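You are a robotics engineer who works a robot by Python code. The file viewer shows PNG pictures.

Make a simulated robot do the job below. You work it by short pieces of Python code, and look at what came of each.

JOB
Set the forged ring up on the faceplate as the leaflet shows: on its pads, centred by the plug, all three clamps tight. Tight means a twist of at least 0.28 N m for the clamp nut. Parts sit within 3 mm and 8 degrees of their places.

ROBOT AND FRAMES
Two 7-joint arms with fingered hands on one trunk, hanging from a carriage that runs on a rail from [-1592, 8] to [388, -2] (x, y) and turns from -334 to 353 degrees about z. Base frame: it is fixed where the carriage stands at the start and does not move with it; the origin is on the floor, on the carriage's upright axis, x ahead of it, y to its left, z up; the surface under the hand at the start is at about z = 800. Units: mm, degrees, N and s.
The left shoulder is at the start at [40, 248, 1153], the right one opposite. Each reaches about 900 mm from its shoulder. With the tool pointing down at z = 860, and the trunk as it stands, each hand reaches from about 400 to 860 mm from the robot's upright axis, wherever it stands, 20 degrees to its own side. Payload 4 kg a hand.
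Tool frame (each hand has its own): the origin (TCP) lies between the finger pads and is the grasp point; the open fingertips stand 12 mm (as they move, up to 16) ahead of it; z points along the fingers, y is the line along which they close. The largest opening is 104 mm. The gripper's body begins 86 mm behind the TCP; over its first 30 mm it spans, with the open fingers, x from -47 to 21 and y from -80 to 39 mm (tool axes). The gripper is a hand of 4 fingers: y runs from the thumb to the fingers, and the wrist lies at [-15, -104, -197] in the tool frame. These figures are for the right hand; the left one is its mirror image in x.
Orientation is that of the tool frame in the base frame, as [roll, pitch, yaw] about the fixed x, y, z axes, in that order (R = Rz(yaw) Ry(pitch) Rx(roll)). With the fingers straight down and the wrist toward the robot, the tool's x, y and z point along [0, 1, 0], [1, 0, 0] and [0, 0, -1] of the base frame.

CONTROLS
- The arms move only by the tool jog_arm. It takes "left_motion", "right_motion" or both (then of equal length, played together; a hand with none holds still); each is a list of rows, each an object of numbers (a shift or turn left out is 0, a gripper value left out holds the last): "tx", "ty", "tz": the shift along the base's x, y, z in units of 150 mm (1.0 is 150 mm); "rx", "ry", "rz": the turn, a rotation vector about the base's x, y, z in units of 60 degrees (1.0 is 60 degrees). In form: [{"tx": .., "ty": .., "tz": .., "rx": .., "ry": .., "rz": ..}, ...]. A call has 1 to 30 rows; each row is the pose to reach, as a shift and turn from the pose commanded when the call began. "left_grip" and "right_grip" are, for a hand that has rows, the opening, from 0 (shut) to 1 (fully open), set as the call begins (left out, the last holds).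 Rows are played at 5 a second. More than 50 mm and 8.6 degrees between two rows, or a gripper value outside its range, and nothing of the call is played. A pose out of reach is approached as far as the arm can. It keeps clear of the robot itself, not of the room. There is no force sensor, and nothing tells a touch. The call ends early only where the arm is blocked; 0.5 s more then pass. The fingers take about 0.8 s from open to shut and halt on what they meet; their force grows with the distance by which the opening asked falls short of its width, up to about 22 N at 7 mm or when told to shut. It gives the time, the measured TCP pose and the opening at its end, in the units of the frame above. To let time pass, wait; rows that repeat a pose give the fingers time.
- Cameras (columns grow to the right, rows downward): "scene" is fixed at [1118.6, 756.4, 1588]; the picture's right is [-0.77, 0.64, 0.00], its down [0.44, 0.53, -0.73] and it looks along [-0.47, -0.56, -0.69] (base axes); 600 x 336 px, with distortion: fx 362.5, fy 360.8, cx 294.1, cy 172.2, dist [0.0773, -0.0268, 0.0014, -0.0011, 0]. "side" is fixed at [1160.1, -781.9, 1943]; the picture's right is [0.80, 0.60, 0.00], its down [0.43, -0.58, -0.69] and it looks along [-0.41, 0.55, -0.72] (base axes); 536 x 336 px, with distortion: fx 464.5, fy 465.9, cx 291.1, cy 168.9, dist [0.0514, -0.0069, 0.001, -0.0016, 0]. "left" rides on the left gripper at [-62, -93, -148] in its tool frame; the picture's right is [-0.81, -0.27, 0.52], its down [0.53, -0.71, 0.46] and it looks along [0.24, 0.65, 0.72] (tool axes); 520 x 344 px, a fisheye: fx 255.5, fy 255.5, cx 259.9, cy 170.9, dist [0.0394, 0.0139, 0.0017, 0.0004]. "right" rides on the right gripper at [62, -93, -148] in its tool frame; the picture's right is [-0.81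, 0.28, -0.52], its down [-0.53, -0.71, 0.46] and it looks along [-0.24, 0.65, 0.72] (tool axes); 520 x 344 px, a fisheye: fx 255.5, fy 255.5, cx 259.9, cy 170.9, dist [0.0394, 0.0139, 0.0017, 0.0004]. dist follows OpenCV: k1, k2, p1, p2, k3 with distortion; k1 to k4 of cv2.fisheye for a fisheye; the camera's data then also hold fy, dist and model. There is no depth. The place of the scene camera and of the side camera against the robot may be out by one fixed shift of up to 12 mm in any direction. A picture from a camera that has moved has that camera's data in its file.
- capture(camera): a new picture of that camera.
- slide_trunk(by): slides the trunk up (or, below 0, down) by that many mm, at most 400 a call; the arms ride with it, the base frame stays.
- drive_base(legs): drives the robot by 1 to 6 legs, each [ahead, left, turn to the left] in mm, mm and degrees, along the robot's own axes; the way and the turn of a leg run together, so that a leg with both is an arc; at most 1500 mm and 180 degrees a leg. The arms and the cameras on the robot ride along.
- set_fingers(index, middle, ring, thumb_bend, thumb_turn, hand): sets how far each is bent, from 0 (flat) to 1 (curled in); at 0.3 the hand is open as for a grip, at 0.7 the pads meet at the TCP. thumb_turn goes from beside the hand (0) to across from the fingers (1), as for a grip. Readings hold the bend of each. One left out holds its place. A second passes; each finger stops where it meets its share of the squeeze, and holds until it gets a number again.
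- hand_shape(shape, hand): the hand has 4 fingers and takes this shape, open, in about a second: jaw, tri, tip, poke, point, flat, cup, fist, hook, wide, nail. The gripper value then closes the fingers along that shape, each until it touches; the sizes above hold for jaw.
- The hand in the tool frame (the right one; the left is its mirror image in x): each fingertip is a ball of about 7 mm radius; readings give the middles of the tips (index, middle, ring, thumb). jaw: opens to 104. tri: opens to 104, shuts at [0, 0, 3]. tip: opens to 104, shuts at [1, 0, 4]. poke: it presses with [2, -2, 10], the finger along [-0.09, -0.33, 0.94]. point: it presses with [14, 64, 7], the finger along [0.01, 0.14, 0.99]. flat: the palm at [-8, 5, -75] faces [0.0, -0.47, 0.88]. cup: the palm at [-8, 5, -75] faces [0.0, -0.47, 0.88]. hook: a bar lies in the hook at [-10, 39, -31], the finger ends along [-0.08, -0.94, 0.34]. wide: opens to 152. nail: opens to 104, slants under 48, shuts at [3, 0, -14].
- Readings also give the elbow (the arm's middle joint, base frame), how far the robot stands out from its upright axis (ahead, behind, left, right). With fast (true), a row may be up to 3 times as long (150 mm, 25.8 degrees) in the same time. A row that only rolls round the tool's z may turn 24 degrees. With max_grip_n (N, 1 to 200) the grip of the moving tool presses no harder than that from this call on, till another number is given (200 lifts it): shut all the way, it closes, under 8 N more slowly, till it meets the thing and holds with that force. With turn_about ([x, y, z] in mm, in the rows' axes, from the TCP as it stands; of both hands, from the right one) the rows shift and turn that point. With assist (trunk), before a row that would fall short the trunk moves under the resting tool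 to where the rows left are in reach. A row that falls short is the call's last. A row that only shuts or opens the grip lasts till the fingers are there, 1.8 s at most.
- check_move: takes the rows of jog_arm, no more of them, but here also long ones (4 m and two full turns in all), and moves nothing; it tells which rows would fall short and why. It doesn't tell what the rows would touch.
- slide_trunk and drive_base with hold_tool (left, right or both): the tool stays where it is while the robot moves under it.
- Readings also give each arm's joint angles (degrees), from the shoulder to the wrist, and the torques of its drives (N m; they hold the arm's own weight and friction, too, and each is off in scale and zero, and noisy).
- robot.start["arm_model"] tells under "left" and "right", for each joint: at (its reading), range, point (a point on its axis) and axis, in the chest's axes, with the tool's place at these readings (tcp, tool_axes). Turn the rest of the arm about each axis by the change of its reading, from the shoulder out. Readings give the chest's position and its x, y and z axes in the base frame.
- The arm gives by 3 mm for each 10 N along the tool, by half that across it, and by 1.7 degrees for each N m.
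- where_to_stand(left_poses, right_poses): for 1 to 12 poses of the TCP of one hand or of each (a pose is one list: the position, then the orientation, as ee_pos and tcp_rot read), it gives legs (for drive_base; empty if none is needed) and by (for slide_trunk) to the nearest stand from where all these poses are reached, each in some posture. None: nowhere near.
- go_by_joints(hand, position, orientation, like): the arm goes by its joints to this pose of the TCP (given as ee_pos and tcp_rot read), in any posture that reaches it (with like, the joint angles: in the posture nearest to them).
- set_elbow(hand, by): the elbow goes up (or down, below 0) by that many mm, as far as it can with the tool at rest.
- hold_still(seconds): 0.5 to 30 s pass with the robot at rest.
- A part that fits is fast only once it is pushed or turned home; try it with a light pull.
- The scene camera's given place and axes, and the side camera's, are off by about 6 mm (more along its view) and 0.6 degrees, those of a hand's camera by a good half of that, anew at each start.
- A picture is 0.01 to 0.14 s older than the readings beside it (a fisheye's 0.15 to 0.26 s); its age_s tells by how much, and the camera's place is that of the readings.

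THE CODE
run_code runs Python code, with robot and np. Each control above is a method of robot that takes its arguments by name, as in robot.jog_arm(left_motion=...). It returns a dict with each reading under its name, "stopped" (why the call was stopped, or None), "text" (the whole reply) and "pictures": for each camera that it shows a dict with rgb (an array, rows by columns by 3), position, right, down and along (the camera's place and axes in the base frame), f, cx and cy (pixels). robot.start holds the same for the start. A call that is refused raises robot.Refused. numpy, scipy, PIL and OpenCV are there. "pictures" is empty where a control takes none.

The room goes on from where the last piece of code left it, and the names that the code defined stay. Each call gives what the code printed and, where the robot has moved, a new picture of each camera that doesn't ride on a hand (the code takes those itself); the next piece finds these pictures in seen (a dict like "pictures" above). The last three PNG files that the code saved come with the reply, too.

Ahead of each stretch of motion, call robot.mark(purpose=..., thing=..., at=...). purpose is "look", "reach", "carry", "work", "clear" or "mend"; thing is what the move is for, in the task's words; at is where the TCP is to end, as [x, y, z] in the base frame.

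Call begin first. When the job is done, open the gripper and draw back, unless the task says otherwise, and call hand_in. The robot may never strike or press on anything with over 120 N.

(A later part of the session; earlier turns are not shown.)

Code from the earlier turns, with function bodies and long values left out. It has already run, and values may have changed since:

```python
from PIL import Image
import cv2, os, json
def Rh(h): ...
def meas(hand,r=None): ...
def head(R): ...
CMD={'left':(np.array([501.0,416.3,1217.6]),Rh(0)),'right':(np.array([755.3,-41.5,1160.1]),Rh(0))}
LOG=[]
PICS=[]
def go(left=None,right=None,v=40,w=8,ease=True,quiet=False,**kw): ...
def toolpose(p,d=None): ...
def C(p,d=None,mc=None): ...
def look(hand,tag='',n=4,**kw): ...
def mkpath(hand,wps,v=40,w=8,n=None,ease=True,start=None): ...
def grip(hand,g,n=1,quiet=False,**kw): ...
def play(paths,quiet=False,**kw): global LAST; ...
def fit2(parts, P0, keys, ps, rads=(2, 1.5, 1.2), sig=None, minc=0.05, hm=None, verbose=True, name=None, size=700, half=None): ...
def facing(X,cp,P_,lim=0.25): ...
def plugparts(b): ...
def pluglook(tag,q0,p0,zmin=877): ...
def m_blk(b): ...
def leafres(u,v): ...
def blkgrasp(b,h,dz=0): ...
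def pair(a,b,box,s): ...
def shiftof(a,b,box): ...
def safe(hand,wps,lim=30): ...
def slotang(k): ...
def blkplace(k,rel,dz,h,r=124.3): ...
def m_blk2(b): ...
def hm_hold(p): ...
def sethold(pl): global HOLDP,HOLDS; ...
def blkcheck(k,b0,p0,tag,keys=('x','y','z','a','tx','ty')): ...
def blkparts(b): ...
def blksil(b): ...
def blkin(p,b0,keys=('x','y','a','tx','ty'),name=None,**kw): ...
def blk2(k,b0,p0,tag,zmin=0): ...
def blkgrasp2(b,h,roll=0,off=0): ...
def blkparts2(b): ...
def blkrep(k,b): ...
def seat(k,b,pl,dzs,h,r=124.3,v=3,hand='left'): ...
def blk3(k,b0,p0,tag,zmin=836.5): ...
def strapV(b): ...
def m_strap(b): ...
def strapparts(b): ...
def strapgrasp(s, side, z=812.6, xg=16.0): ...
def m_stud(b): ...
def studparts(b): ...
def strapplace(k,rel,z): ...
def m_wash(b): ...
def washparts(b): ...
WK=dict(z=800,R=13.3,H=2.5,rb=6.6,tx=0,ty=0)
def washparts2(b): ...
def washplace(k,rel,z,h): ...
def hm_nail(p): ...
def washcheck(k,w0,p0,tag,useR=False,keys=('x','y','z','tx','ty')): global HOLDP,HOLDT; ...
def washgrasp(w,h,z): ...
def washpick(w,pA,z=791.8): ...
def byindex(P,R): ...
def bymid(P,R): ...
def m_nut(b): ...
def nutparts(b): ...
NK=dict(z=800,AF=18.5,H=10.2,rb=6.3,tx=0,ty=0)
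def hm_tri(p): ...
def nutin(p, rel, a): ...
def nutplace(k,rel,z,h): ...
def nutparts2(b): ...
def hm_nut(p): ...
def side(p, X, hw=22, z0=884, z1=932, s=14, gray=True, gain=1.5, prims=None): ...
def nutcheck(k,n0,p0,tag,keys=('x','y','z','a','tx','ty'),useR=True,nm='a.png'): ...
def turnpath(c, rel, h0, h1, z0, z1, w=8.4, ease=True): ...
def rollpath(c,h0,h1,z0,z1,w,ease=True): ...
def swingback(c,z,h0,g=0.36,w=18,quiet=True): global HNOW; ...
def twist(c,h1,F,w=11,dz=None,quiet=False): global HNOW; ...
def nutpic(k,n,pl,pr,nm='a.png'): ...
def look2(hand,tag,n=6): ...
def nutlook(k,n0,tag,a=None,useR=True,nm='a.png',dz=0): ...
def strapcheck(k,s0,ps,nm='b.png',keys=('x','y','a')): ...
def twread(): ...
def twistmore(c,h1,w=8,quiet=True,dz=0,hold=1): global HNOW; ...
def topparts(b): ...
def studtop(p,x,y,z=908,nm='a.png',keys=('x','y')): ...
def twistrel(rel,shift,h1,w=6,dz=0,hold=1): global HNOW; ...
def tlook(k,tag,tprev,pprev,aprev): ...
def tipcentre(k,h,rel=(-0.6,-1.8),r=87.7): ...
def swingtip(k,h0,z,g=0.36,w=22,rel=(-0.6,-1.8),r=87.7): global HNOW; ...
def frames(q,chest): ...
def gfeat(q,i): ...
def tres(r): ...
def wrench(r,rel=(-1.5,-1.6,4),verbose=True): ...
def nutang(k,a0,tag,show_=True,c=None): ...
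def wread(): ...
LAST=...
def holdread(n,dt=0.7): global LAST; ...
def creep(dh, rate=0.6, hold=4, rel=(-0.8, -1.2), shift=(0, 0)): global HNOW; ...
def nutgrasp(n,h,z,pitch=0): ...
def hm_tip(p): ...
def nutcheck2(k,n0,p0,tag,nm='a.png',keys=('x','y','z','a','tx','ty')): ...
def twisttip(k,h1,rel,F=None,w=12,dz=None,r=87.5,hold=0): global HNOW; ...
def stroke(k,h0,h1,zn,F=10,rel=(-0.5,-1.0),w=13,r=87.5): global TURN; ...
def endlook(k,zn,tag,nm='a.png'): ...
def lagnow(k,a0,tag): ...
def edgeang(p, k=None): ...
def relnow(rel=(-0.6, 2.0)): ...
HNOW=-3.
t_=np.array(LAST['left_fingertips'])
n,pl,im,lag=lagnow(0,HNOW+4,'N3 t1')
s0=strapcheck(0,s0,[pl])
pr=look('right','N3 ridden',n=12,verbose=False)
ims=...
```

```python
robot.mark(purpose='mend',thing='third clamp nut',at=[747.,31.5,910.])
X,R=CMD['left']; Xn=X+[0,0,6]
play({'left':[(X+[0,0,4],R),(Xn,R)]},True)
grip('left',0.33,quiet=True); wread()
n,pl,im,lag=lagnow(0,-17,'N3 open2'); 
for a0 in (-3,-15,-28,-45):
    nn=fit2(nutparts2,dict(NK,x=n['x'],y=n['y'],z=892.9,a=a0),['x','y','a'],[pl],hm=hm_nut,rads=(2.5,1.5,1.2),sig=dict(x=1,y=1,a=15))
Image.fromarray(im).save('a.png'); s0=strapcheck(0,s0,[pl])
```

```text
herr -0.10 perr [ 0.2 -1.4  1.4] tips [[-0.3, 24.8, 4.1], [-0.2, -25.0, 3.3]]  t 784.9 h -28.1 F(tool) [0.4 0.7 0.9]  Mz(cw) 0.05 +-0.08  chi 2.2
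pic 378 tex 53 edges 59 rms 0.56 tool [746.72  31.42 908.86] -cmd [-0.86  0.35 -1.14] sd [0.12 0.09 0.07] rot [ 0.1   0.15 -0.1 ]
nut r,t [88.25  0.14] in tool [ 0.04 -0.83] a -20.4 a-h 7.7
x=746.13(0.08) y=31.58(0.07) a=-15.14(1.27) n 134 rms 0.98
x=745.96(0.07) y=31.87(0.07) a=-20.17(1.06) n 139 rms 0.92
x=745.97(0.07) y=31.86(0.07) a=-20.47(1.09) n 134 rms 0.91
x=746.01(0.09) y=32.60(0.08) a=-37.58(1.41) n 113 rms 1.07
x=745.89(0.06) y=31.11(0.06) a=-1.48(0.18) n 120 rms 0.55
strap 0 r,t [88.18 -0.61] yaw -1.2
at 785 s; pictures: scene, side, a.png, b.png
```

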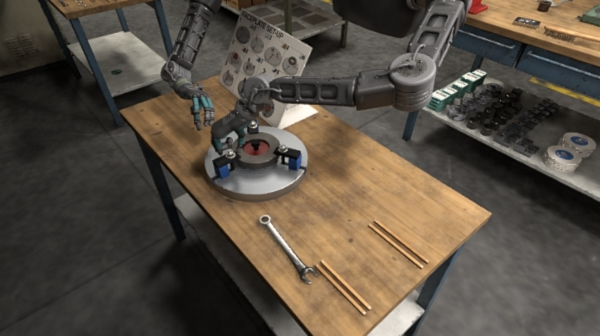

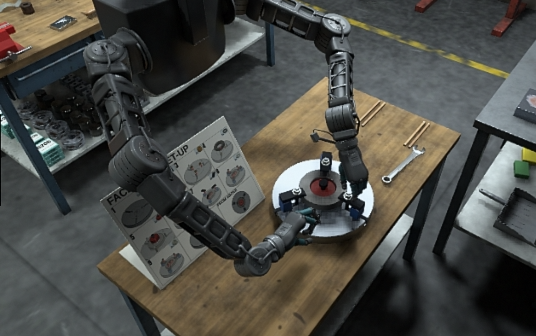

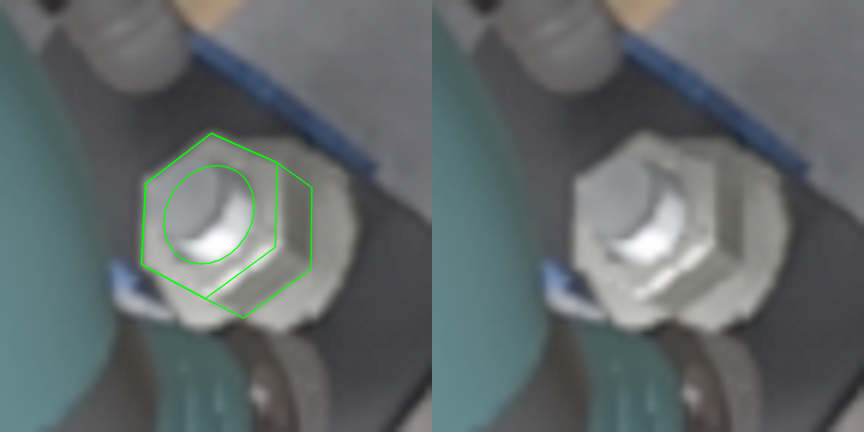

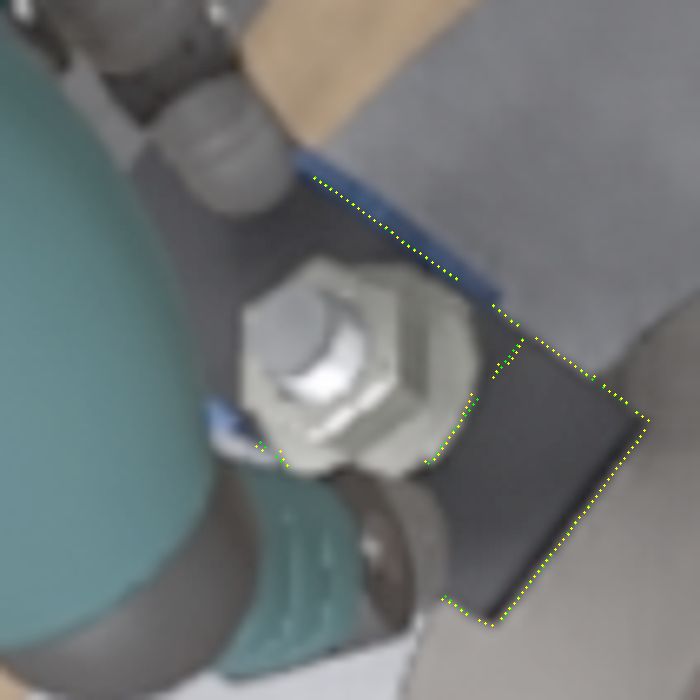

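```python
robot.mark(purpose='work',thing='third clamp nut',at=[747.7,31.4,902.])
HNOW=-20.5
go(left=[(np.array([747.7,31.4,904.3]),HNOW,4)],w=6,quiet=True)
grip('left',0,max_grip_n=10,quiet=True); wread(); print(LAST['left_opening'],LAST['left_bend'])
X,R=CMD['left']
play({'left':[(X-[0,0,1.5],R),(X-[0,0,3],R),(X-[0,0,3],R)]},True,left_grip=0,max_grip_n=16); wread(); print(LAST['left_opening'],LAST['left_bend'])
n,pl,im,lag=lagnow(0,-20,'N3 preload')
Image.fromarray(im).save('a.png')
pr=look('right','N3 preload',n=12,verbose=False)
Image.fromarray(side(pr,[745.9,31.6],hw=34,z0=879,z1=934,s=14,gray=False,gain=1.9)).save('b.png'); print(WK)
```

```text
herr -0.10 perr [-0.2 -0.3  0.9] tips [[-0.6, 12.9, 4.3], [0.0, -16.1, 3.3]]  t 787.8 h -20.6 F(tool) [ 0.4 -1.7 -1. ]  Mz(cw) 0.07 +-0.08  chi 2.2
15.1 [0.65, 0.97, 0.99, 0.64, 1.0]
herr -0.10 perr [-0.2 -0.2 -2.7] tips [[-1.0, 11.9, 3.1], [0.0, -16.1, 3.3]]  t 788.6 h -20.6 F(tool) [-0.2  1.7  5. ]  Mz(cw) 0.12 +-0.08  chi 2.4
14.2 [0.66, 1.0, 1.0, 0.64, 1.0]
pic 379 tex 47 edges 55 rms 0.56 tool [747.63  31.51 902.57] -cmd [-0.07  0.11  1.27] sd [0.12 0.11 0.08] rot [-0.03  0.1  -0.06]
nut r,t [88.05 -0.08] in tool [-0.51 -1.78] a -21.9 a-h -1.3
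{'z': 800, 'R': 13.3, 'H': 3.3, 'rb': 6.8, 'tx': 0, 'ty': 0}
at 789 s; pictures: scene, side, a.png, b.png
```

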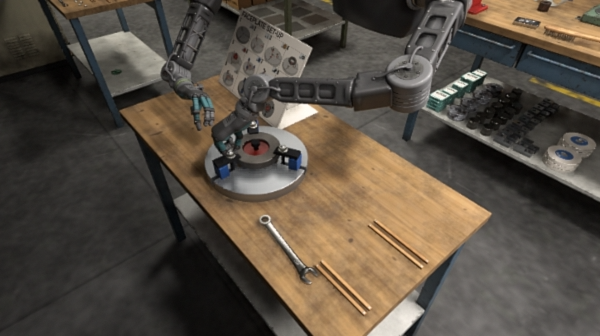

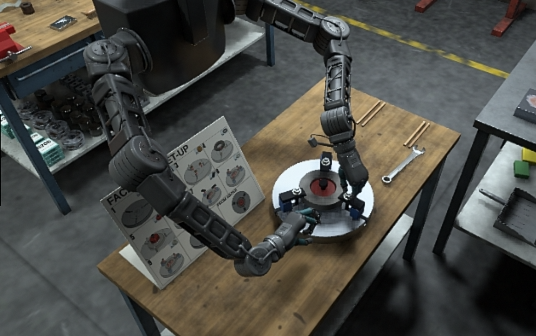

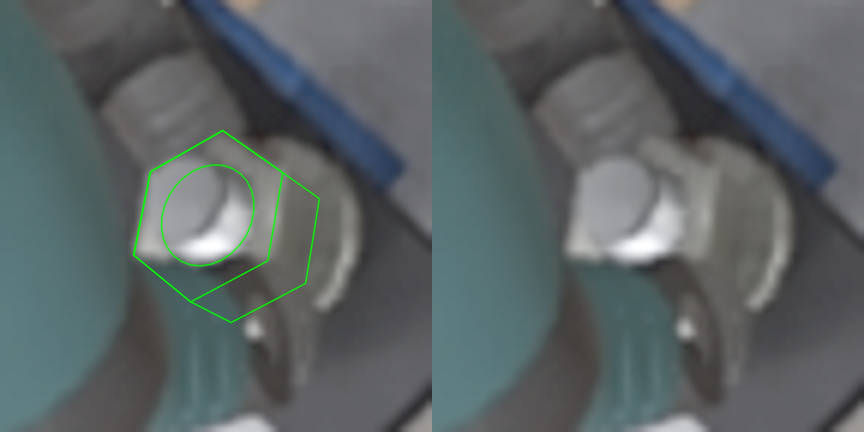

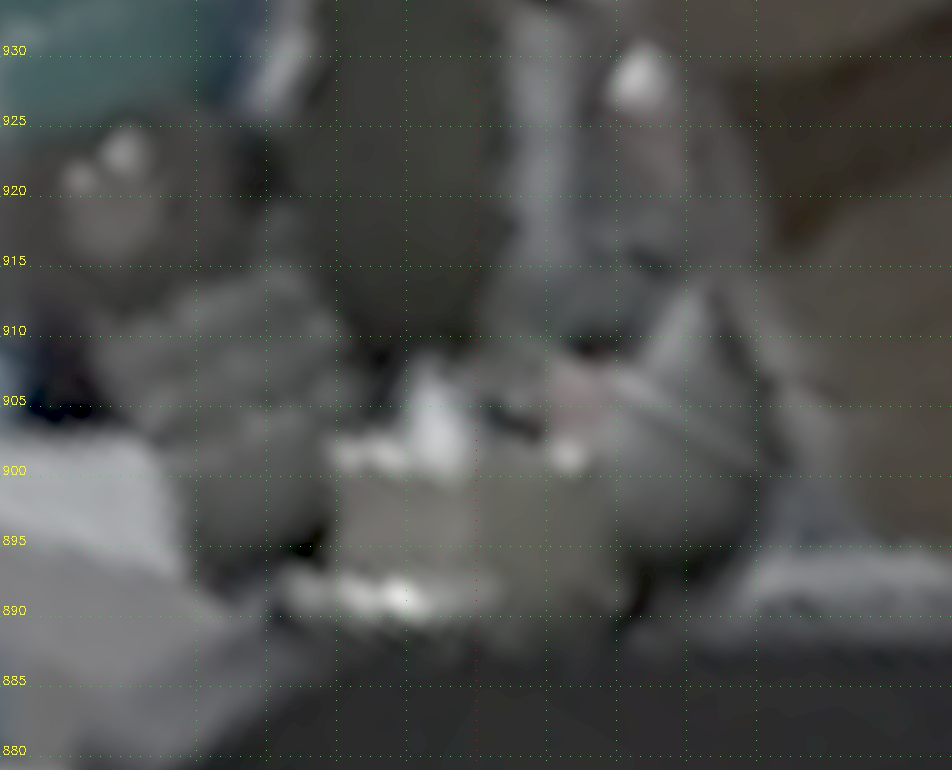

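```python
def gapnow():
    t=np.array(LAST['left_fingertips']); return t[0,1]-t[3,1]
def step(dh,rate=1.5,hold=2,rel=(-0.6,-1.6),tag='N3 step',shift=(0,0),a0=None):
    w=creep(dh,rate=rate,hold=hold,rel=rel,shift=shift); print('   gap %.1f'%gapnow(),'open',LAST['left_opening'],LAST['left_bend'])
    n,pl,im,lag=lagnow(0,HNOW+8 if a0 is None else a0,tag); return n,pl,np.hstack([im,cv2.resize(edgeang(pl),(336,432))]),lag
ims=[]
for i in range(2):
    n,pl,im,lag=step(-7,a0=HNOW-4); ims.append(im)
    if gapnow()<26 or toolpose(pl)[0][2]>903.6: break
Image.fromarray(np.vstack(ims)).save('a.png')
```

```text
herr  0.10 perr [ 0.5 -0.3 -2.8] tips [[-1.0, 11.9, 3.1], [-1.6, -15.0, 3.4]]  t 790.1 h -27.4 F(tool) [-1.2  0.9  4. ]  Mz(cw) 0.16 +-0.08  chi 1.6
   gap 26.9 open 14.2 [0.65, 1.0, 1.0, 0.64, 1.0]
pic 381 tex 48 edges 57 rms 0.61 tool [747.93  31.98 902.72] -cmd [0.25 0.79 1.42] sd [0.12 0.1  0.08] rot [ 0.17 -0.22  0.02]
nut r,t [88.07 -0.25] in tool [-1.48 -1.69] a -17.9 a-h 9.6
herr  0.30 perr [ 0.8  0.5 -1. ] tips [[-0.7, 13.5, 4.6], [-3.2, -15.6, 2.8]]  t 791.8 h -34.2 F(tool) [-0.6  1.5  4.5]  Mz(cw) 0.12 +-0.08  chi 1.0
   gap 29.1 open 14.2 [0.65, 1.0, 1.0, 0.64, 1.0]
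pic 382 tex 40 edges 59 rms 0.60 tool [748.06  32.1  902.68] -cmd [0.41 1.11 1.38] sd [0.17 0.18 0.09] rot [ 0.15 -0.33  0.4 ]
nut r,t [88.01 -0.37] in tool [-1.98 -1.55] a -18.3 a-h 15.8
at 792 s; pictures: scene, side, a.png
```

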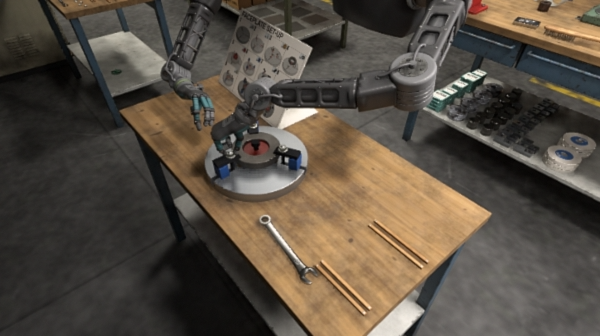

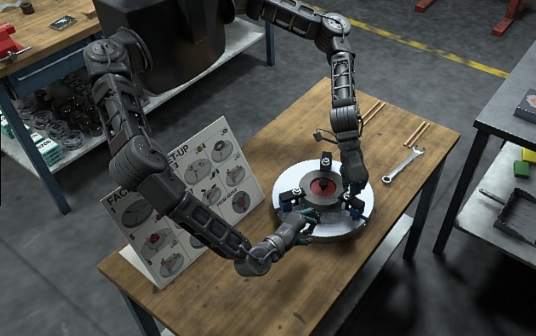

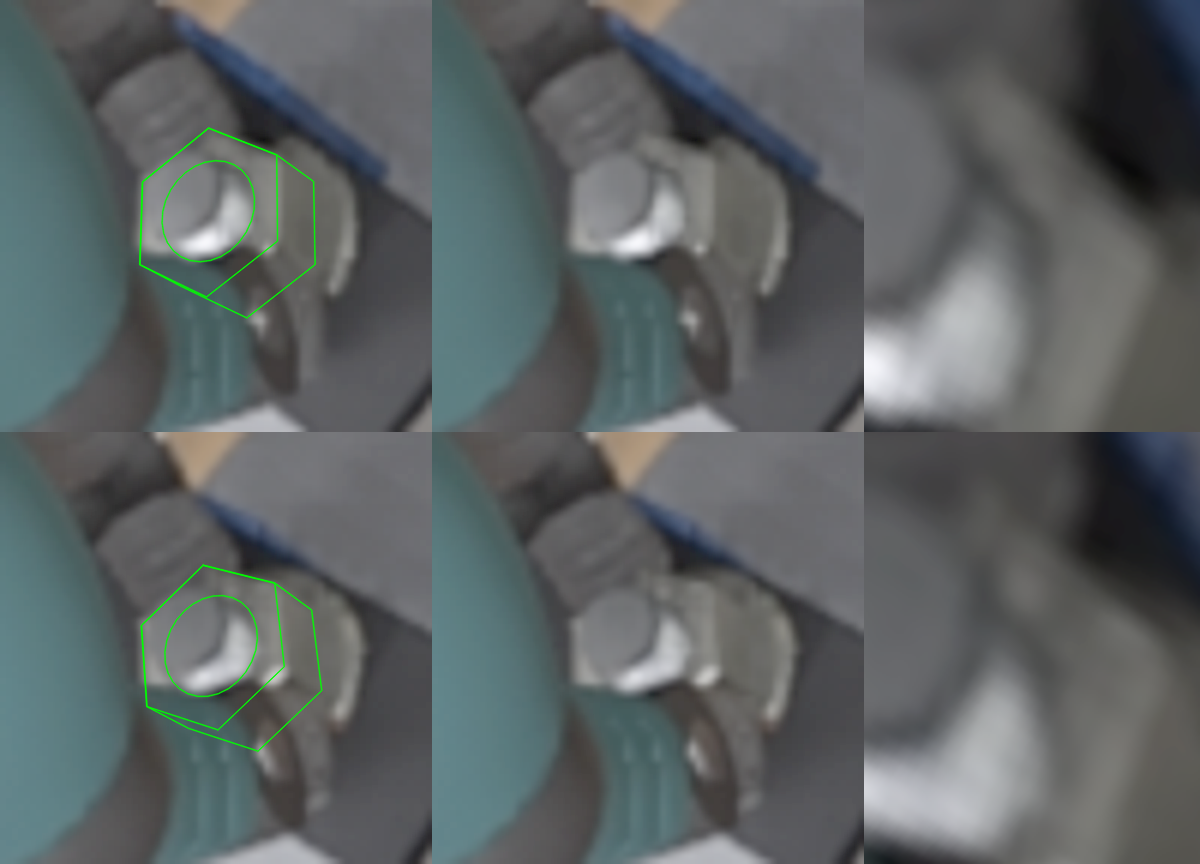

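```python
play({'left':[CMD['left']]*2},True,left_grip=0,max_grip_n=200); wread()
W_=holdread(4,0.7); print('gap %.1f'%gapnow(),LAST['left_opening'],LAST['left_bend'])
n,pl,im,lag=lagnow(0,-20,'N3 full'); Image.fromarray(np.hstack([im,cv2.resize(edgeang(pl),(336,432))])).save('a.png')
```

```text
herr  0.30 perr [ 0.8  0.4 -1. ] tips [[-1.7, 11.9, 4.2], [-3.2, -15.6, 2.8]]  t 792.3 h -34.2 F(tool) [-0.4  1.8  4.6]  Mz(cw) 0.13 +-0.08  chi 0.9
herr  0.30 perr [ 0.7  0.3 -1. ] tips [[-1.7, 11.9, 4.2], [-3.2, -15.6, 2.8]]  t 793.0 h -34.2 F(tool) [-0.5  1.9  4.4]  Mz(cw) 0.09 +-0.08  chi 1.5
herr  0.20 perr [ 2.6  0.2 -1.8] tips [[-0.8, 8.2, 3.3], [1.5, -12.8, 2.1]]  t 793.7 h -34.3 F(tool) [-1.   1.   9.6]  Mz(cw) 0.09 +-0.08  chi 1.4
herr  0.10 perr [ 2.   2.5 -9. ] tips [[-2.2, 6.5, 2.3], [1.6, -10.7, 1.1]]  t 794.5 h -34.4 F(tool) [-1.5  2.1 19. ]  Mz(cw) 0.02 +-0.08  chi 2.1
herr -0.10 perr [ 2.1  2.6 -9. ] tips [[-1.7, 4.4, 2.1], [1.6, -10.7, 1.1]]  t 795.2 h -34.6 F(tool) [-1.9  1.3 18.1]  Mz(cw) 0.03 +-0.08  chi 1.3
gap 15.1 8.0 [0.71, 1.0, 1.0, 0.65, 1.0]
pic 383 tex 46 edges 56 rms 0.68 tool [750.72  31.13 910.25] -cmd [3.07 0.14 8.95] sd [0.15 0.11 0.1 ] rot [-0.34 -0.75 -0.04]
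nut r,t [87.92 -0.73] in tool [-3.03 -4.36] a -25.0 a-h 9.5
at 795 s; pictures: scene, side, a.png
```

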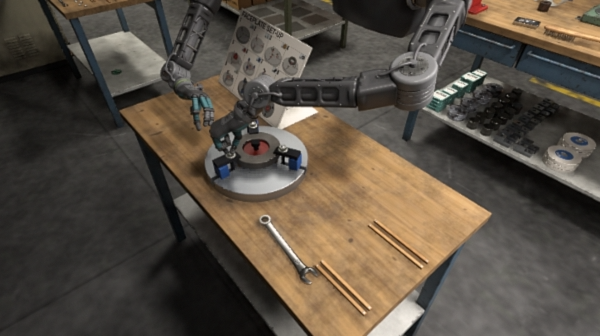

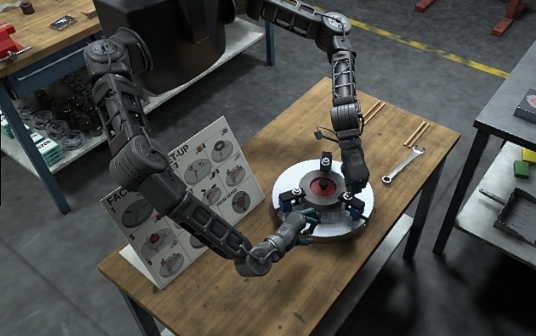

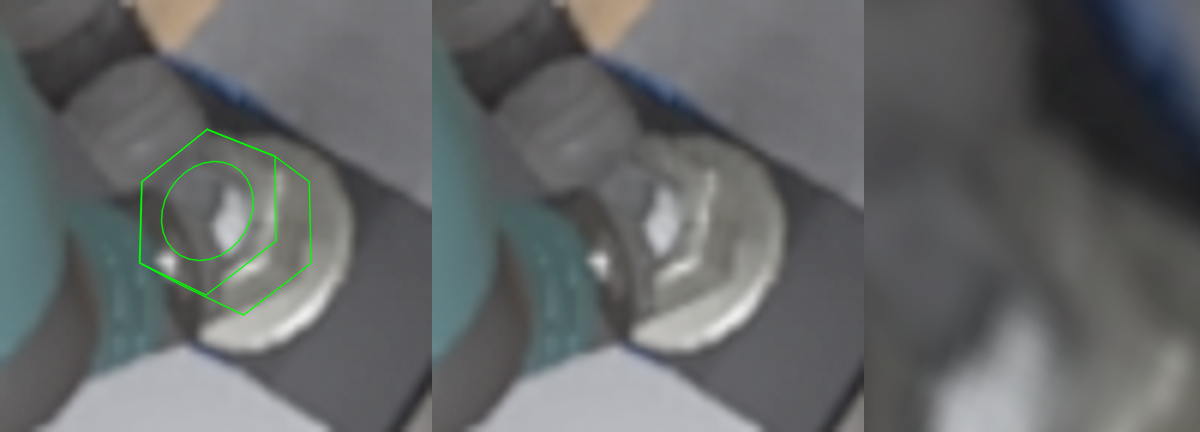

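```python
robot.mark(purpose='mend',thing='third clamp nut',at=[747.,31.5,911.])
X,R=CMD['left']
play({'left':[(X+[0,0,5],R),(X+[0,0,9.5],R)]},True)
grip('left',0.33,quiet=True); wread()
n,pl,im,lag=lagnow(0,-22,'N3 open3'); Image.fromarray(im).save('a.png'); s0=strapcheck(0,s0,[pl])
for L in LOG:
    r=L['r']
    if 'left_fingertips' in r and 'left' in L['moved'] and r['time_s']<420:
        t=np.array(r['left_fingertips'])
        if t[0,2]<-1 and t[3,2]<0 and t[1,2]<-30: print('%.1f z %.1f meas %.1f'%(r['time_s'],L['cmd']['left'][0][2],meas('left',r)[0][2]),t.tolist(),r['left_opening'],r['left_bend'])
print([(p['id'],p['cam'],p['tag']) for p in PICS[195:240]])
```

```text
herr -0.10 perr [-1.9 -2.5  1.5] tips [[-0.2, 24.7, 4.7], [0.7, -26.6, 3.2]]  t 796.9 h -34.6 F(tool) [ 0.3 -0.3 -0.2]  Mz(cw) 0.06 +-0.08  chi 1.0
pic 384 tex 46 edges 62 rms 0.64 tool [745.34  30.64 908.61] -cmd [-2.31 -0.35 -2.19] sd [0.14 0.1  0.09] rot [ 0.03 -0.17  0.01]
nut r,t [87.88 -0.3 ] in tool [ 0.75 -0.27] a -31.8 a-h 2.7
x=745.64(0.07) y=30.75(0.07) a=-3.20(0.23) n 123 rms 0.66
strap 0 r,t [87.92 -0.97] yaw -2.9
323.9 z 820.0 meas 820.8 [[-1.8, 25.9, -13.4], [8.6, -4.1, -47.3], [25.0, -7.1, -55.3], [-0.6, -26.5, -14.8]] 37.5 [0.66, 0.93, 0.95, 0.45, 1.0]
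325.8 z 792.2 meas 793.5 [[-2.3, 25.3, -13.6], [8.6, -4.1, -47.3], [25.0, -7.1, -55.3], [-0.6, -26.5, -14.8]] 37.1 [0.67, 0.93, 0.95, 0.45, 1.0]
326.3 z 791.7 meas 793.4 [[-2.3, 25.3, -13.6], [8.6, -4.1, -47.3], [25.0, -7.1, -55.3], [-0.6, -26.5, -14.8]] 37.0 [0.67, 0.93, 0.95, 0.45, 1.0]
327.1 z 791.7 meas 793.2 [[-2.9, 18.1, -14.7], [8.6, -4.1, -47.3], [25.0, -7.1, -55.3], [-1.6, -20.1, -14.8]] 26.2 [0.72, 0.93, 0.95, 0.5, 1.0]
328.6 z 814.2 meas 815.0 [[-3.8, 17.8, -12.8], [8.9, -3.8, -53.5], [25.0, -5.9, -61.4], [-1.6, -20.1, -14.8]] 21.7 [0.72, 0.97, 0.99, 0.5, 1.0]
331.9 z 906.2 meas 906.8 [[-3.1, 17.5, -13.0], [8.9, -3.8, -53.5], [25.0, -5.9, -61.4], [-1.6, -20.1, -14.8]] 21.7 [0.72, 0.97, 0.99, 0.5, 1.0]
333.6 z 896.2 meas 895.4 [[-3.1, 17.5, -13.0], [8.9, -3.8, -53.5], [25.0, -5.9, -61.4], [-1.6, -20.1, -14.8]] 21.7 [0.72, 0.97, 0.99, 0.5, 1.0]
334.8 z 885.7 meas 885.1 [[-3.1, 17.5, -13.0], [8.9, -3.8, -53.5], [25.0, -5.9, -61.4], [-1.6, -20.1, -14.8]] 21.7 [0.72, 0.97, 0.99, 0.5, 1.0]
335.9 z 885.7 meas 885.0 [[-1.5, 26.2, -14.6], [9.2, -3.8, -47.6], [25.1, -7.2, -55.9], [-1.2, -27.5, -15.1]] 37.6 [0.66, 0.94, 0.95, 0.45, 1.0]
337.0 z 917.7 meas 917.7 [[-1.5, 26.2, -14.6], [9.1, -4.3, -46.8], [25.1, -7.2, -55.9], [-1.2, -27.5, -15.1]] 37.6 [0.66, 0.93, 0.95, 0.45, 1.0]
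340.4 z 808.0 meas 808.5 [[-1.5, 26.2, -14.6], [9.1, -4.3, -46.8], [25.1, -7.2, -55.9], [-1.2, -27.5, -15.1]] 37.6 [0.66, 0.93, 0.95, 0.45, 1.0]
341.9 z 791.8 meas 793.2 [[-1.9, 26.0, -13.8], [9.1, -4.3, -46.8], [25.1, -7.2, -55.9], [-1.2, -27.5, -15.1]] 37.6 [0.66, 0.93, 0.95, 0.45, 1.0]
343.5 z 791.8 meas 793.4 [[-2.9, 17.0, -13.7], [8.7, -4.5, -51.6], [25.0, -6.9, -61.5], [-2.6, -21.0, -14.1]] 21.9 [0.72, 0.96, 0.99, 0.5, 1.0]
345.0 z 813.8 meas 814.2 [[-2.7, 18.1, -12.6], [8.5, -2.9, -56.6], [26.6, -5.2, -64.2], [-2.5, -19.8, -14.8]] 21.1 [0.72, 1.0, 1.0, 0.5, 1.0]
350.1 z 906.4 meas 905.6 [[-3.1, 16.5, -13.5], [8.5, -4.4, -53.7], [24.6, -4.5, -61.0], [-1.9, -21.4, -13.3]] 21.8 [0.72, 0.98, 0.99, 0.5, 1.0]
351.8 z 896.4 meas 896.4 [[-3.1, 16.5, -13.5], [8.5, -4.4, -53.7], [24.6, -4.5, -61.0], [-1.9, -21.4, -13.3]] 21.8 [0.72, 0.98, 0.99, 0.5, 1.0]
352.9 z 885.0 meas 884.7 [[-3.1, 16.5, -13.5], [8.5, -4.4, -53.7], [24.6, -4.5, -61.0], [-1.9, -21.4, -13.3]] 21.8 [0.72, 0.98, 0.99, 0.5, 1.0]
353.9 z 885.0 meas 885.0 [[-1.5, 24.2, -13.0], [9.1, -4.3, -48.5], [24.9, -7.0, -56.2], [-0.4, -26.5, -14.7]] 34.3 [0.68, 0.94, 0.96, 0.47, 1.0]
354.9 z 919.0 meas 919.4 [[-1.5, 24.2, -13.0], [8.6, -3.9, -46.6], [24.9, -7.0, -56.2], [-0.4, -26.5, -14.7]] 34.5 [0.68, 0.93, 0.95, 0.47, 1.0]
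358.6 z 812.8 meas 813.7 [[-1.5, 24.2, -13.0], [8.6, -3.9, -46.6], [24.9, -7.0, -56.2], [-0.4, -26.5, -14.7]] 34.5 [0.68, 0.93, 0.95, 0.47, 1.0]
360.5 z 795.8 meas 797.7 [[-1.5, 24.2, -13.0], [8.6, -3.9, -46.6], [24.9, -7.0, -56.2], [-0.7, -24.9, -14.4]] 34.5 [0.7, 0.93, 0.95, 0.48, 1.0]
362.1 z 795.8 meas 797.8 [[-1.8, 18.0, -14.0], [9.2, -3.6, -53.0], [24.9, -7.7, -61.1], [-1.8, -18.6, -15.3]] 21.7 [0.72, 0.97, 0.99, 0.5, 1.0]
364.0 z 819.8 meas 819.8 [[-4.1, 4.3, -13.3], [8.0, -3.6, -46.2], [24.9, -7.2, -56.4], [-2.4, -6.0, -14.3]] 0.0 [0.76, 0.93, 0.95, 0.52, 1.0]
366.2 z 813.7 meas 813.6 [[-1.8, 24.4, -13.7], [8.0, -3.6, -46.2], [25.1, -5.9, -55.7], [-2.3, -26.5, -15.5]] 34.7 [0.68, 0.93, 0.95, 0.48, 1.0]
368.9 z 800.7 meas 800.2 [[-2.0, 26.4, -13.1], [8.0, -3.6, -46.2], [25.1, -5.9, -55.7], [-0.5, -25.2, -15.1]] 36.2 [0.66, 0.93, 0.95, 0.47, 1.0]
370.8 z 797.1 meas 797.6 [[-2.1, 24.1, -14.1], [8.0, -3.6, -46.2], [25.1, -5.9, -55.7], [-0.5, -25.2, -15.1]] 35.1 [0.69, 0.93, 0.95, 0.47, 1.0]
371.4 z 796.1 meas 797.3 [[-2.1, 25.8, -13.8], [8.0, -3.6, -46.2], [25.1, -5.9, -55.7], [-1.2, -25.4, -15.5]] 35.0 [0.68, 0.93, 0.95, 0.48, 1.0]
373.0 z 796.1 meas 797.3 [[-3.7, 15.4, -13.3], [9.0, -3.5, -50.7], [25.1, -6.4, -59.7], [-1.8, -22.4, -14.7]] 20.9 [0.72, 0.95, 0.98, 0.5, 1.0]
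375.7 z 792.1 meas 795.8 [[-3.2, 14.8, -13.0], [7.9, -2.7, -56.5], [24.7, -4.9, -64.6], [-1.8, -22.4, -14.7]] 20.4 [0.72, 1.0, 1.0, 0.5, 1.0]
377.4 z 792.1 meas 794.4 [[-3.2, 14.8, -13.0], [7.9, -2.7, -56.5], [24.7, -4.9, -64.6], [-3.2, -22.0, -15.4]] 20.5 [0.73, 1.0, 1.0, 0.5, 1.0]
378.8 z 792.1 meas 793.9 [[-1.8, 21.1, -15.5], [9.7, -4.5, -50.0], [25.4, -6.9, -58.4], [-2.2, -25.1, -16.5]] 36.2 [0.71, 0.95, 0.97, 0.44, 1.0]
379.5 z 791.9 meas 792.5 [[-1.8, 22.8, -14.2], [9.1, -4.3, -47.7], [25.5, -7.2, -55.0], [-2.7, -24.8, -15.1]] 33.8 [0.7, 0.93, 0.95, 0.49, 1.0]
380.9 z 791.9 meas 792.6 [[-2.8, 17.8, -14.7], [9.3, -3.6, -52.0], [25.1, -6.6, -60.1], [-2.3, -19.5, -15.7]] 22.5 [0.72, 0.96, 0.98, 0.5, 1.0]
382.4 z 813.9 meas 814.2 [[-2.8, 17.8, -14.7], [8.6, -3.0, -57.4], [25.2, -4.6, -63.9], [-2.3, -19.5, -15.7]] 21.4 [0.72, 0.99, 1.0, 0.5, 1.0]
386.7 z 906.1 meas 905.5 [[-2.3, 18.0, -12.9], [8.8, -3.4, -53.6], [25.1, -5.2, -61.5], [-3.2, -19.5, -15.7]] 21.7 [0.72, 0.97, 0.99, 0.5, 1.0]
388.4 z 896.1 meas 896.7 [[-3.2, 16.8, -14.5], [8.8, -3.4, -53.6], [25.2, -6.8, -60.5], [-3.7, -20.6, -14.8]] 22.4 [0.72, 0.97, 0.99, 0.5, 1.0]
390.1 z 890.1 meas 889.8 [[-3.2, 16.8, -14.5], [8.8, -3.4, -53.6], [25.2, -6.8, -60.5], [-3.7, -20.6, -14.8]] 22.4 [0.72, 0.97, 0.99, 0.5, 1.0]
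391.0 z 886.6 meas 886.3 [[-3.2, 16.8, -14.5], [8.8, -3.4, -53.6], [25.2, -6.8, -60.5], [-3.7, -20.6, -14.8]] 22.4 [0.72, 0.97, 0.99, 0.5, 1.0]
392.1 z 886.6 meas 886.4 [[-1.8, 24.3, -13.1], [8.9, -3.6, -48.3], [25.3, -7.4, -55.9], [-1.7, -26.3, -14.9]] 34.7 [0.68, 0.93, 0.95, 0.47, 1.0]
395.9 z 845.0 meas 845.3 [[-1.8, 24.3, -13.1], [8.8, -4.0, -46.4], [24.3, -7.7, -54.9], [-1.7, -26.3, -14.9]] 34.5 [0.67, 0.93, 0.95, 0.47, 1.0]
[(195, 'right', 'S1 down'), (196, 'left', 'S1 released'), (197, 'left', 'over W1'), (198, 'left', 'W1 around'), (199, 'left', 'W1 gripped'), (200, 'left', 'W1 lifted'), (201, 'left', 'W1 over stud'), (202, 'right', 'W1 over stud'), (203, 'left', 'W1 on stud'), (204, 'right', 'W1 on stud'), (205, 'left', 'W1 released'), (206, 'left', 'over W2'), (207, 'left', 'W gripped'), (208, 'left', 'W2 lifted'), (209, 'left', 'W2 over stud'), (210, 'right', 'W2 over stud'), (211, 'left', 'W2 on stud'), (212, 'right', 'W2 on stud'), (213, 'left', 'W2 released'), (214, 'left', 'over W3'), (215, 'left', 'W3 pre'), (216, 'left', 'W3 gripped'), (217, 'left', 'W3 lifted'), (218, 'left', 'index over W3'), (219, 'left', 'W3 dragged'), (220, 'scene', ''), (221, 'side', ''), (222, 'right', ''), (223, 'left', 'W3 around'), (224, 'left', 'W3 pinched'), (225, 'left', 'W3 levelled'), (226, 'left', 'W3 swivelled'), (227, 'left', 'W3 eased'), (228, 'left', 'W3 gripped'), (229, 'left', 'W3 lifted'), (230, 'left', 'W3 over stud'), (231, 'right', 'W3 over stud'), (232, 'left', 'W3 on stud'), (233, 'right', 'W3 on stud'), (234, 'left', 'W3 down'), (235, 'right', 'W3 down'), (236, 'left', 'W3 released'), (237, 'right', 'W3 released'), (238, 'left', 'over N1'), (239, 'left', 'N1 around')]
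at 797 s; pictures: scene, side, a.png, b.png
```

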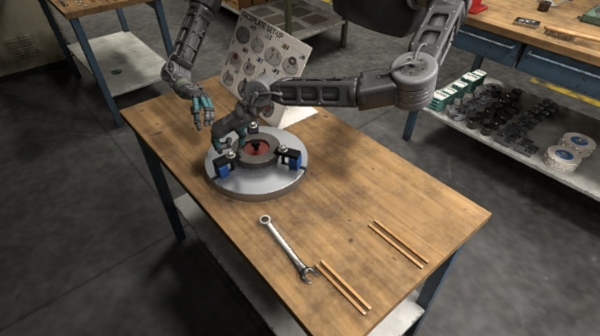

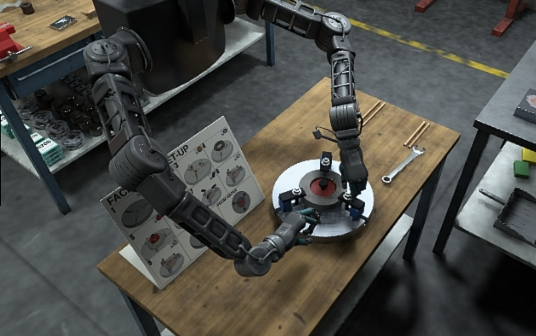

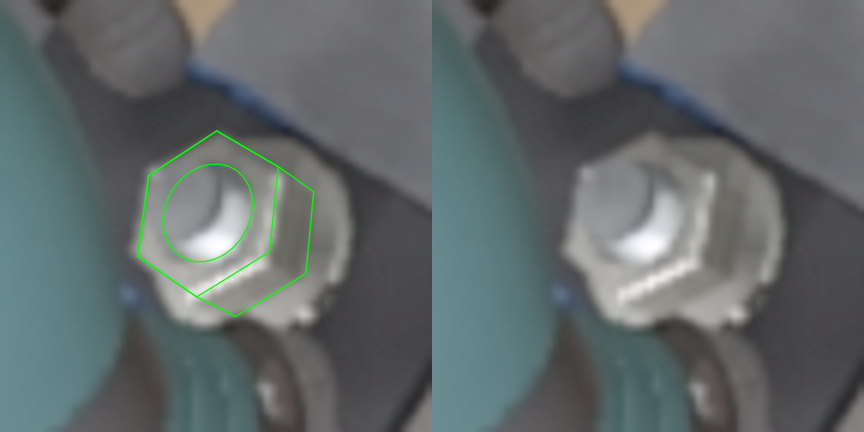

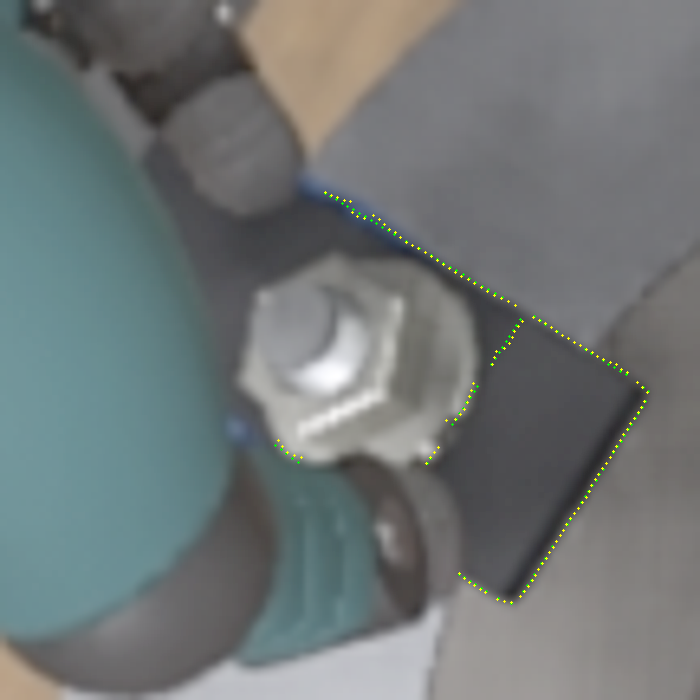

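```python
ims=[]
for i in (202,204,210,212,231,233):
    pl_=PICS[i-1]; Xt,Rt=toolpose(pl_); print(i,PICS[i]['tag'],np.round(Xt,1),'h %.0f'%head(Rt),np.round(PICS[i]['cmd'][0]), 'cam',np.round(C(PICS[i])['position']))
    im=side(PICS[i],Xt[:2],hw=38,z0=Xt[2]-2.4,z1=Xt[2]+44.6,s=9,gray=False,gain=1.7)
    ims.append(im[:420,:684])
Image.fromarray(np.vstack([np.hstack(ims[0:2]),np.hstack(ims[2:4]),np.hstack(ims[4:6])])).save('a.png')
```

```text
202 W1 over stud [615.7 108.1 906.4] h -30 [ 735. -138.  898.] cam [ 643. -296.  915.]
204 W1 on stud [617.4 108.8 895.2] h -30 [ 735. -138.  898.] cam [ 643. -296.  915.]
210 W2 over stud [615.7 -42.3 905.8] h -30 [ 735. -138.  898.] cam [ 644. -296.  915.]
212 W2 on stud [615.2 -44.  896.3] h -30 [ 735. -138.  898.] cam [ 644. -296.  915.]
231 W3 over stud [747.2  34.5 905.8] h -10 [ 735. -138.  898.] cam [ 644. -297.  915.]
233 W3 on stud [747.3  36.4 896.4] h -10 [ 735. -138.  898.] cam [ 644. -296.  915.]
at 797 s; pictures: a.png
```

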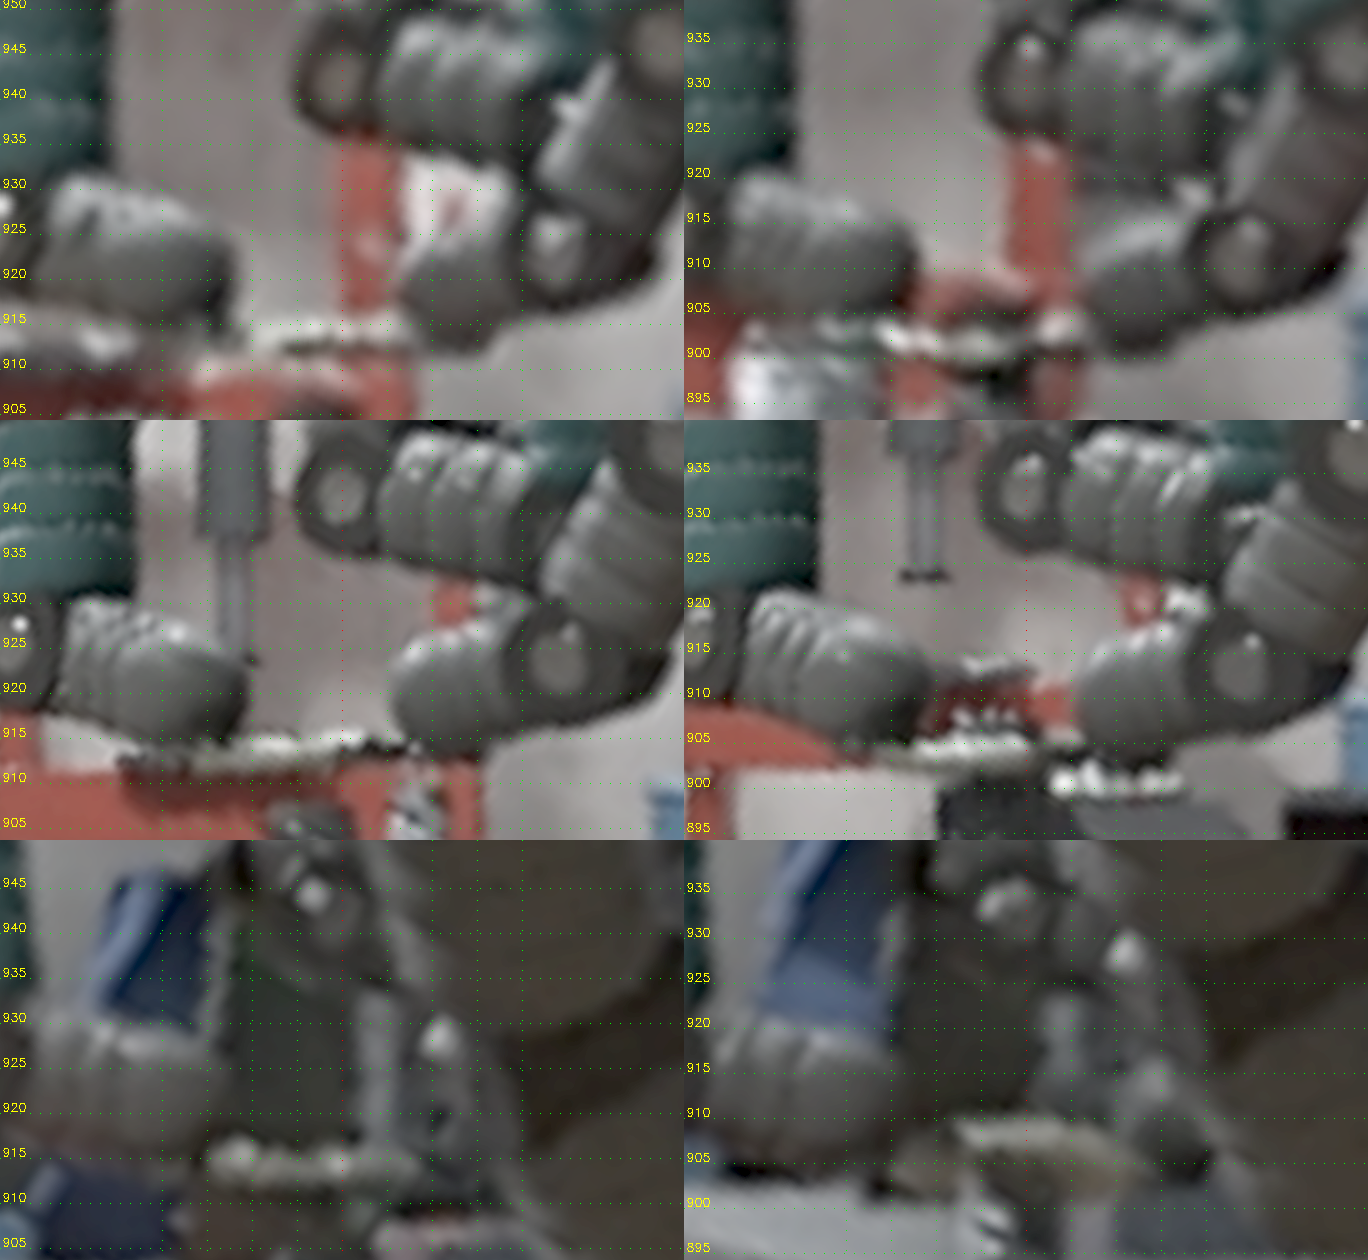

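```python
robot.mark(purpose='mend',thing='third clamp nut',at=[747.,33.,887.])
LAST=robot.hand_shape(shape='nail',hand='left'); print(LAST['stopped'],LAST['left_fingertips'])
HNOW=-31.; RELN=np.array([-2.7,-1.2]); cN0=np.array([745.6,31.4])
R=Rh(HNOW); Xn=np.r_[cN0-R[:2,:2]@RELN+[0.8,0.0],887.6]
X=CMD['left'][0]
play({'left':[(np.r_[Xn[:2],X[2]],R)]*3+mkpath('left',[(Xn+[0,0,5],R,7),(Xn,R,3)],start=(np.r_[Xn[:2],X[2]],R))},True,left_grip=0.33,max_grip_n=10); wread(); print(LAST['left_opening'],LAST['left_fingertips'])
n,pl,im,lag=lagnow(0,-31,'N3 nail around'); Image.fromarray(im).save('a.png')
pr=look('right','N3 nail around',n=12,verbose=False)
Image.fromarray(side(pr,[745.6,31.4],hw=38,z0=879,z1=934,s=14,gray=False,gain=1.9)).save('b.png')
```

```text
None [[-0.2, 57.6, 2.7], [9.3, -3.7, -46.6], [25.0, -7.3, -55.6], [0.4, -57.7, 2.3]]
herr -0.10 perr [-0.4 -0.8 -0.1] tips [[-2.5, 24.4, -14.1], [-1.7, -25.2, -14.5]]  t 800.3 h -31.1 F(tool) [-0.1  0.   0.4]  Mz(cw) -0.01 +-0.08  chi 0.6
33.9 [[-2.5, 24.4, -14.1], [9.3, -3.7, -46.6], [25.4, -7.5, -55.1], [-1.7, -25.2, -14.5]]
pic 385 tex 43 edges 59 rms 0.63 tool [748.16  33.21 887.04] -cmd [-0.66  0.11 -0.56] sd [0.12 0.16 0.08] rot [ 0.13 -0.35 -0.12]
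nut r,t [87.43 -0.71] in tool [-3.4  -1.42] a -37.1 a-h -5.9
at 800 s; pictures: scene, side, a.png, b.png
```

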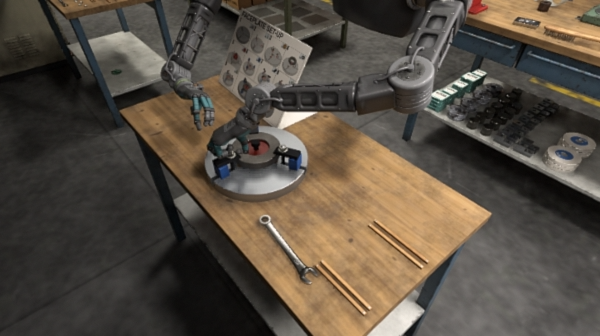

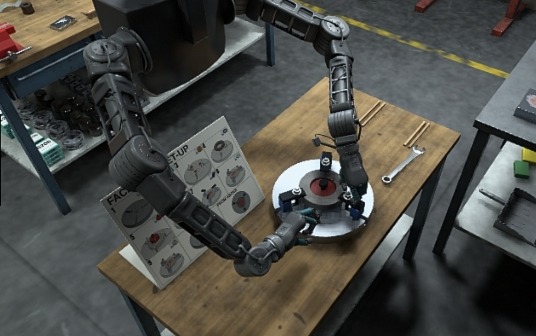

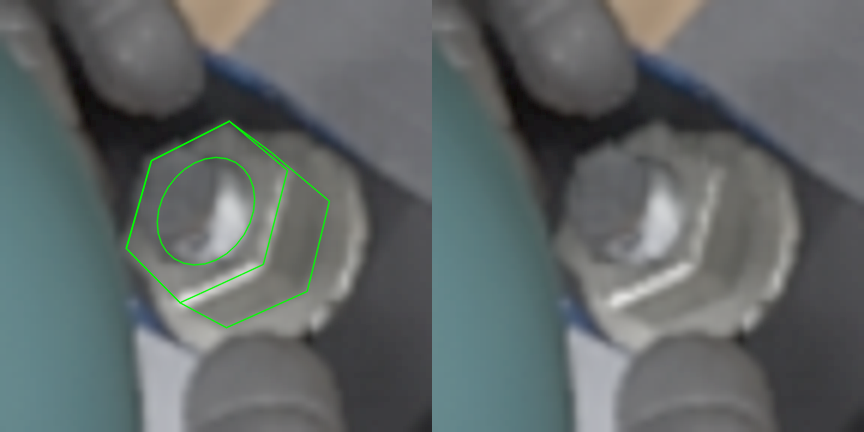

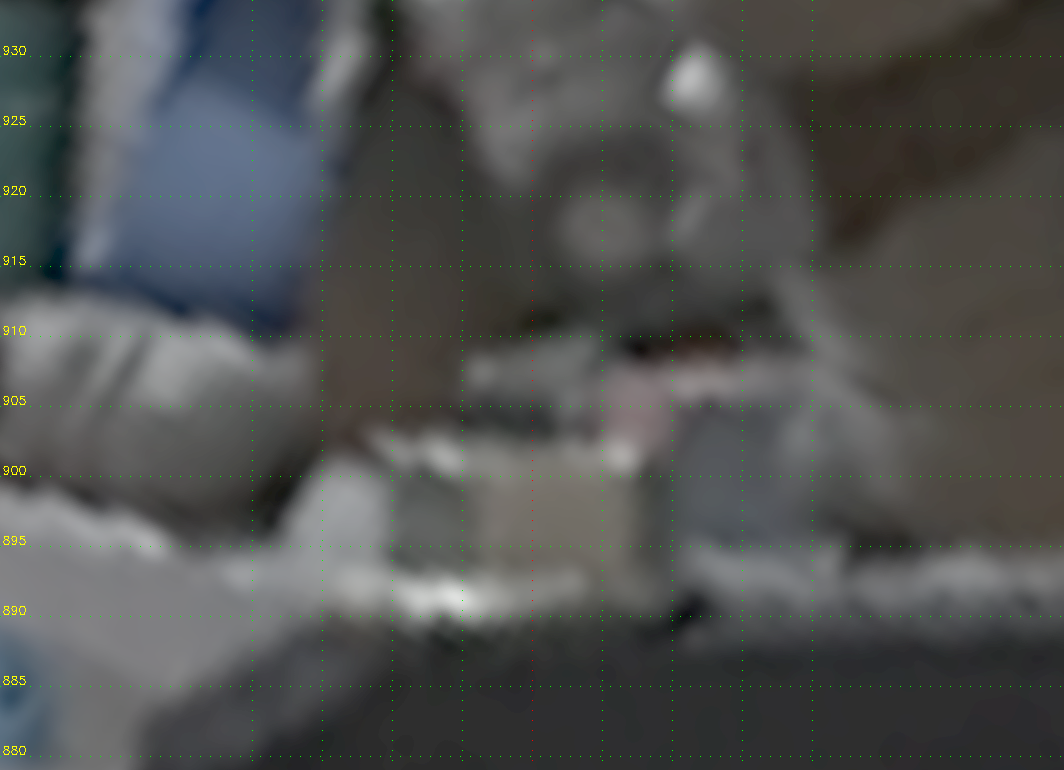

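```python
robot.mark(purpose='work',thing='third clamp nut',at=[748.4,32.5,887.2])
X,R=CMD['left']; HNOW=-34.; Rn=Rh(HNOW)
c_=X[:2]+R[:2,:2]@RELN; Xn=np.r_[c_-Rn[:2,:2]@RELN+[-0.35,-0.55],887.2]
play({'left':[(Xn,Rn)]*2},True)
grip('left',0,max_grip_n=10,quiet=True); wread(); print('gap %.1f'%gapnow(),LAST['left_opening'],LAST['left_bend'])
n,pl,im,lag=lagnow(0,-34,'N3 nail pinch'); Image.fromarray(im).save('a.png')
pr=look('right','N3 nail pinch',n=12,verbose=False)
Image.fromarray(side(pr,[745.6,31.4],hw=38,z0=879,z1=934,s=14,gray=False,gain=1.9)).save('b.png')
```

```text
herr -0.00 perr [-0.  -1.3 -1.6] tips [[-3.3, 13.5, -13.0], [-2.1, -16.3, -14.6]]  t 802.9 h -34.0 F(tool) [0.3 0.3 2.4]  Mz(cw) -0.06 +-0.08  chi 1.2
gap 29.8 13.4 [0.73, 0.98, 1.0, 0.5, 1.0]
pic 387 tex 42 edges 55 rms 0.54 tool [747.77  32.47 887.81] -cmd [-0.79  0.05  0.61] sd [0.14 0.17 0.09] rot [ 0.08 -0.34  0.11]
nut r,t [87.44 -0.16] in tool [-2.18 -1.64] a -35.3 a-h -1.4
at 803 s; pictures: scene, side, a.png, b.png
```

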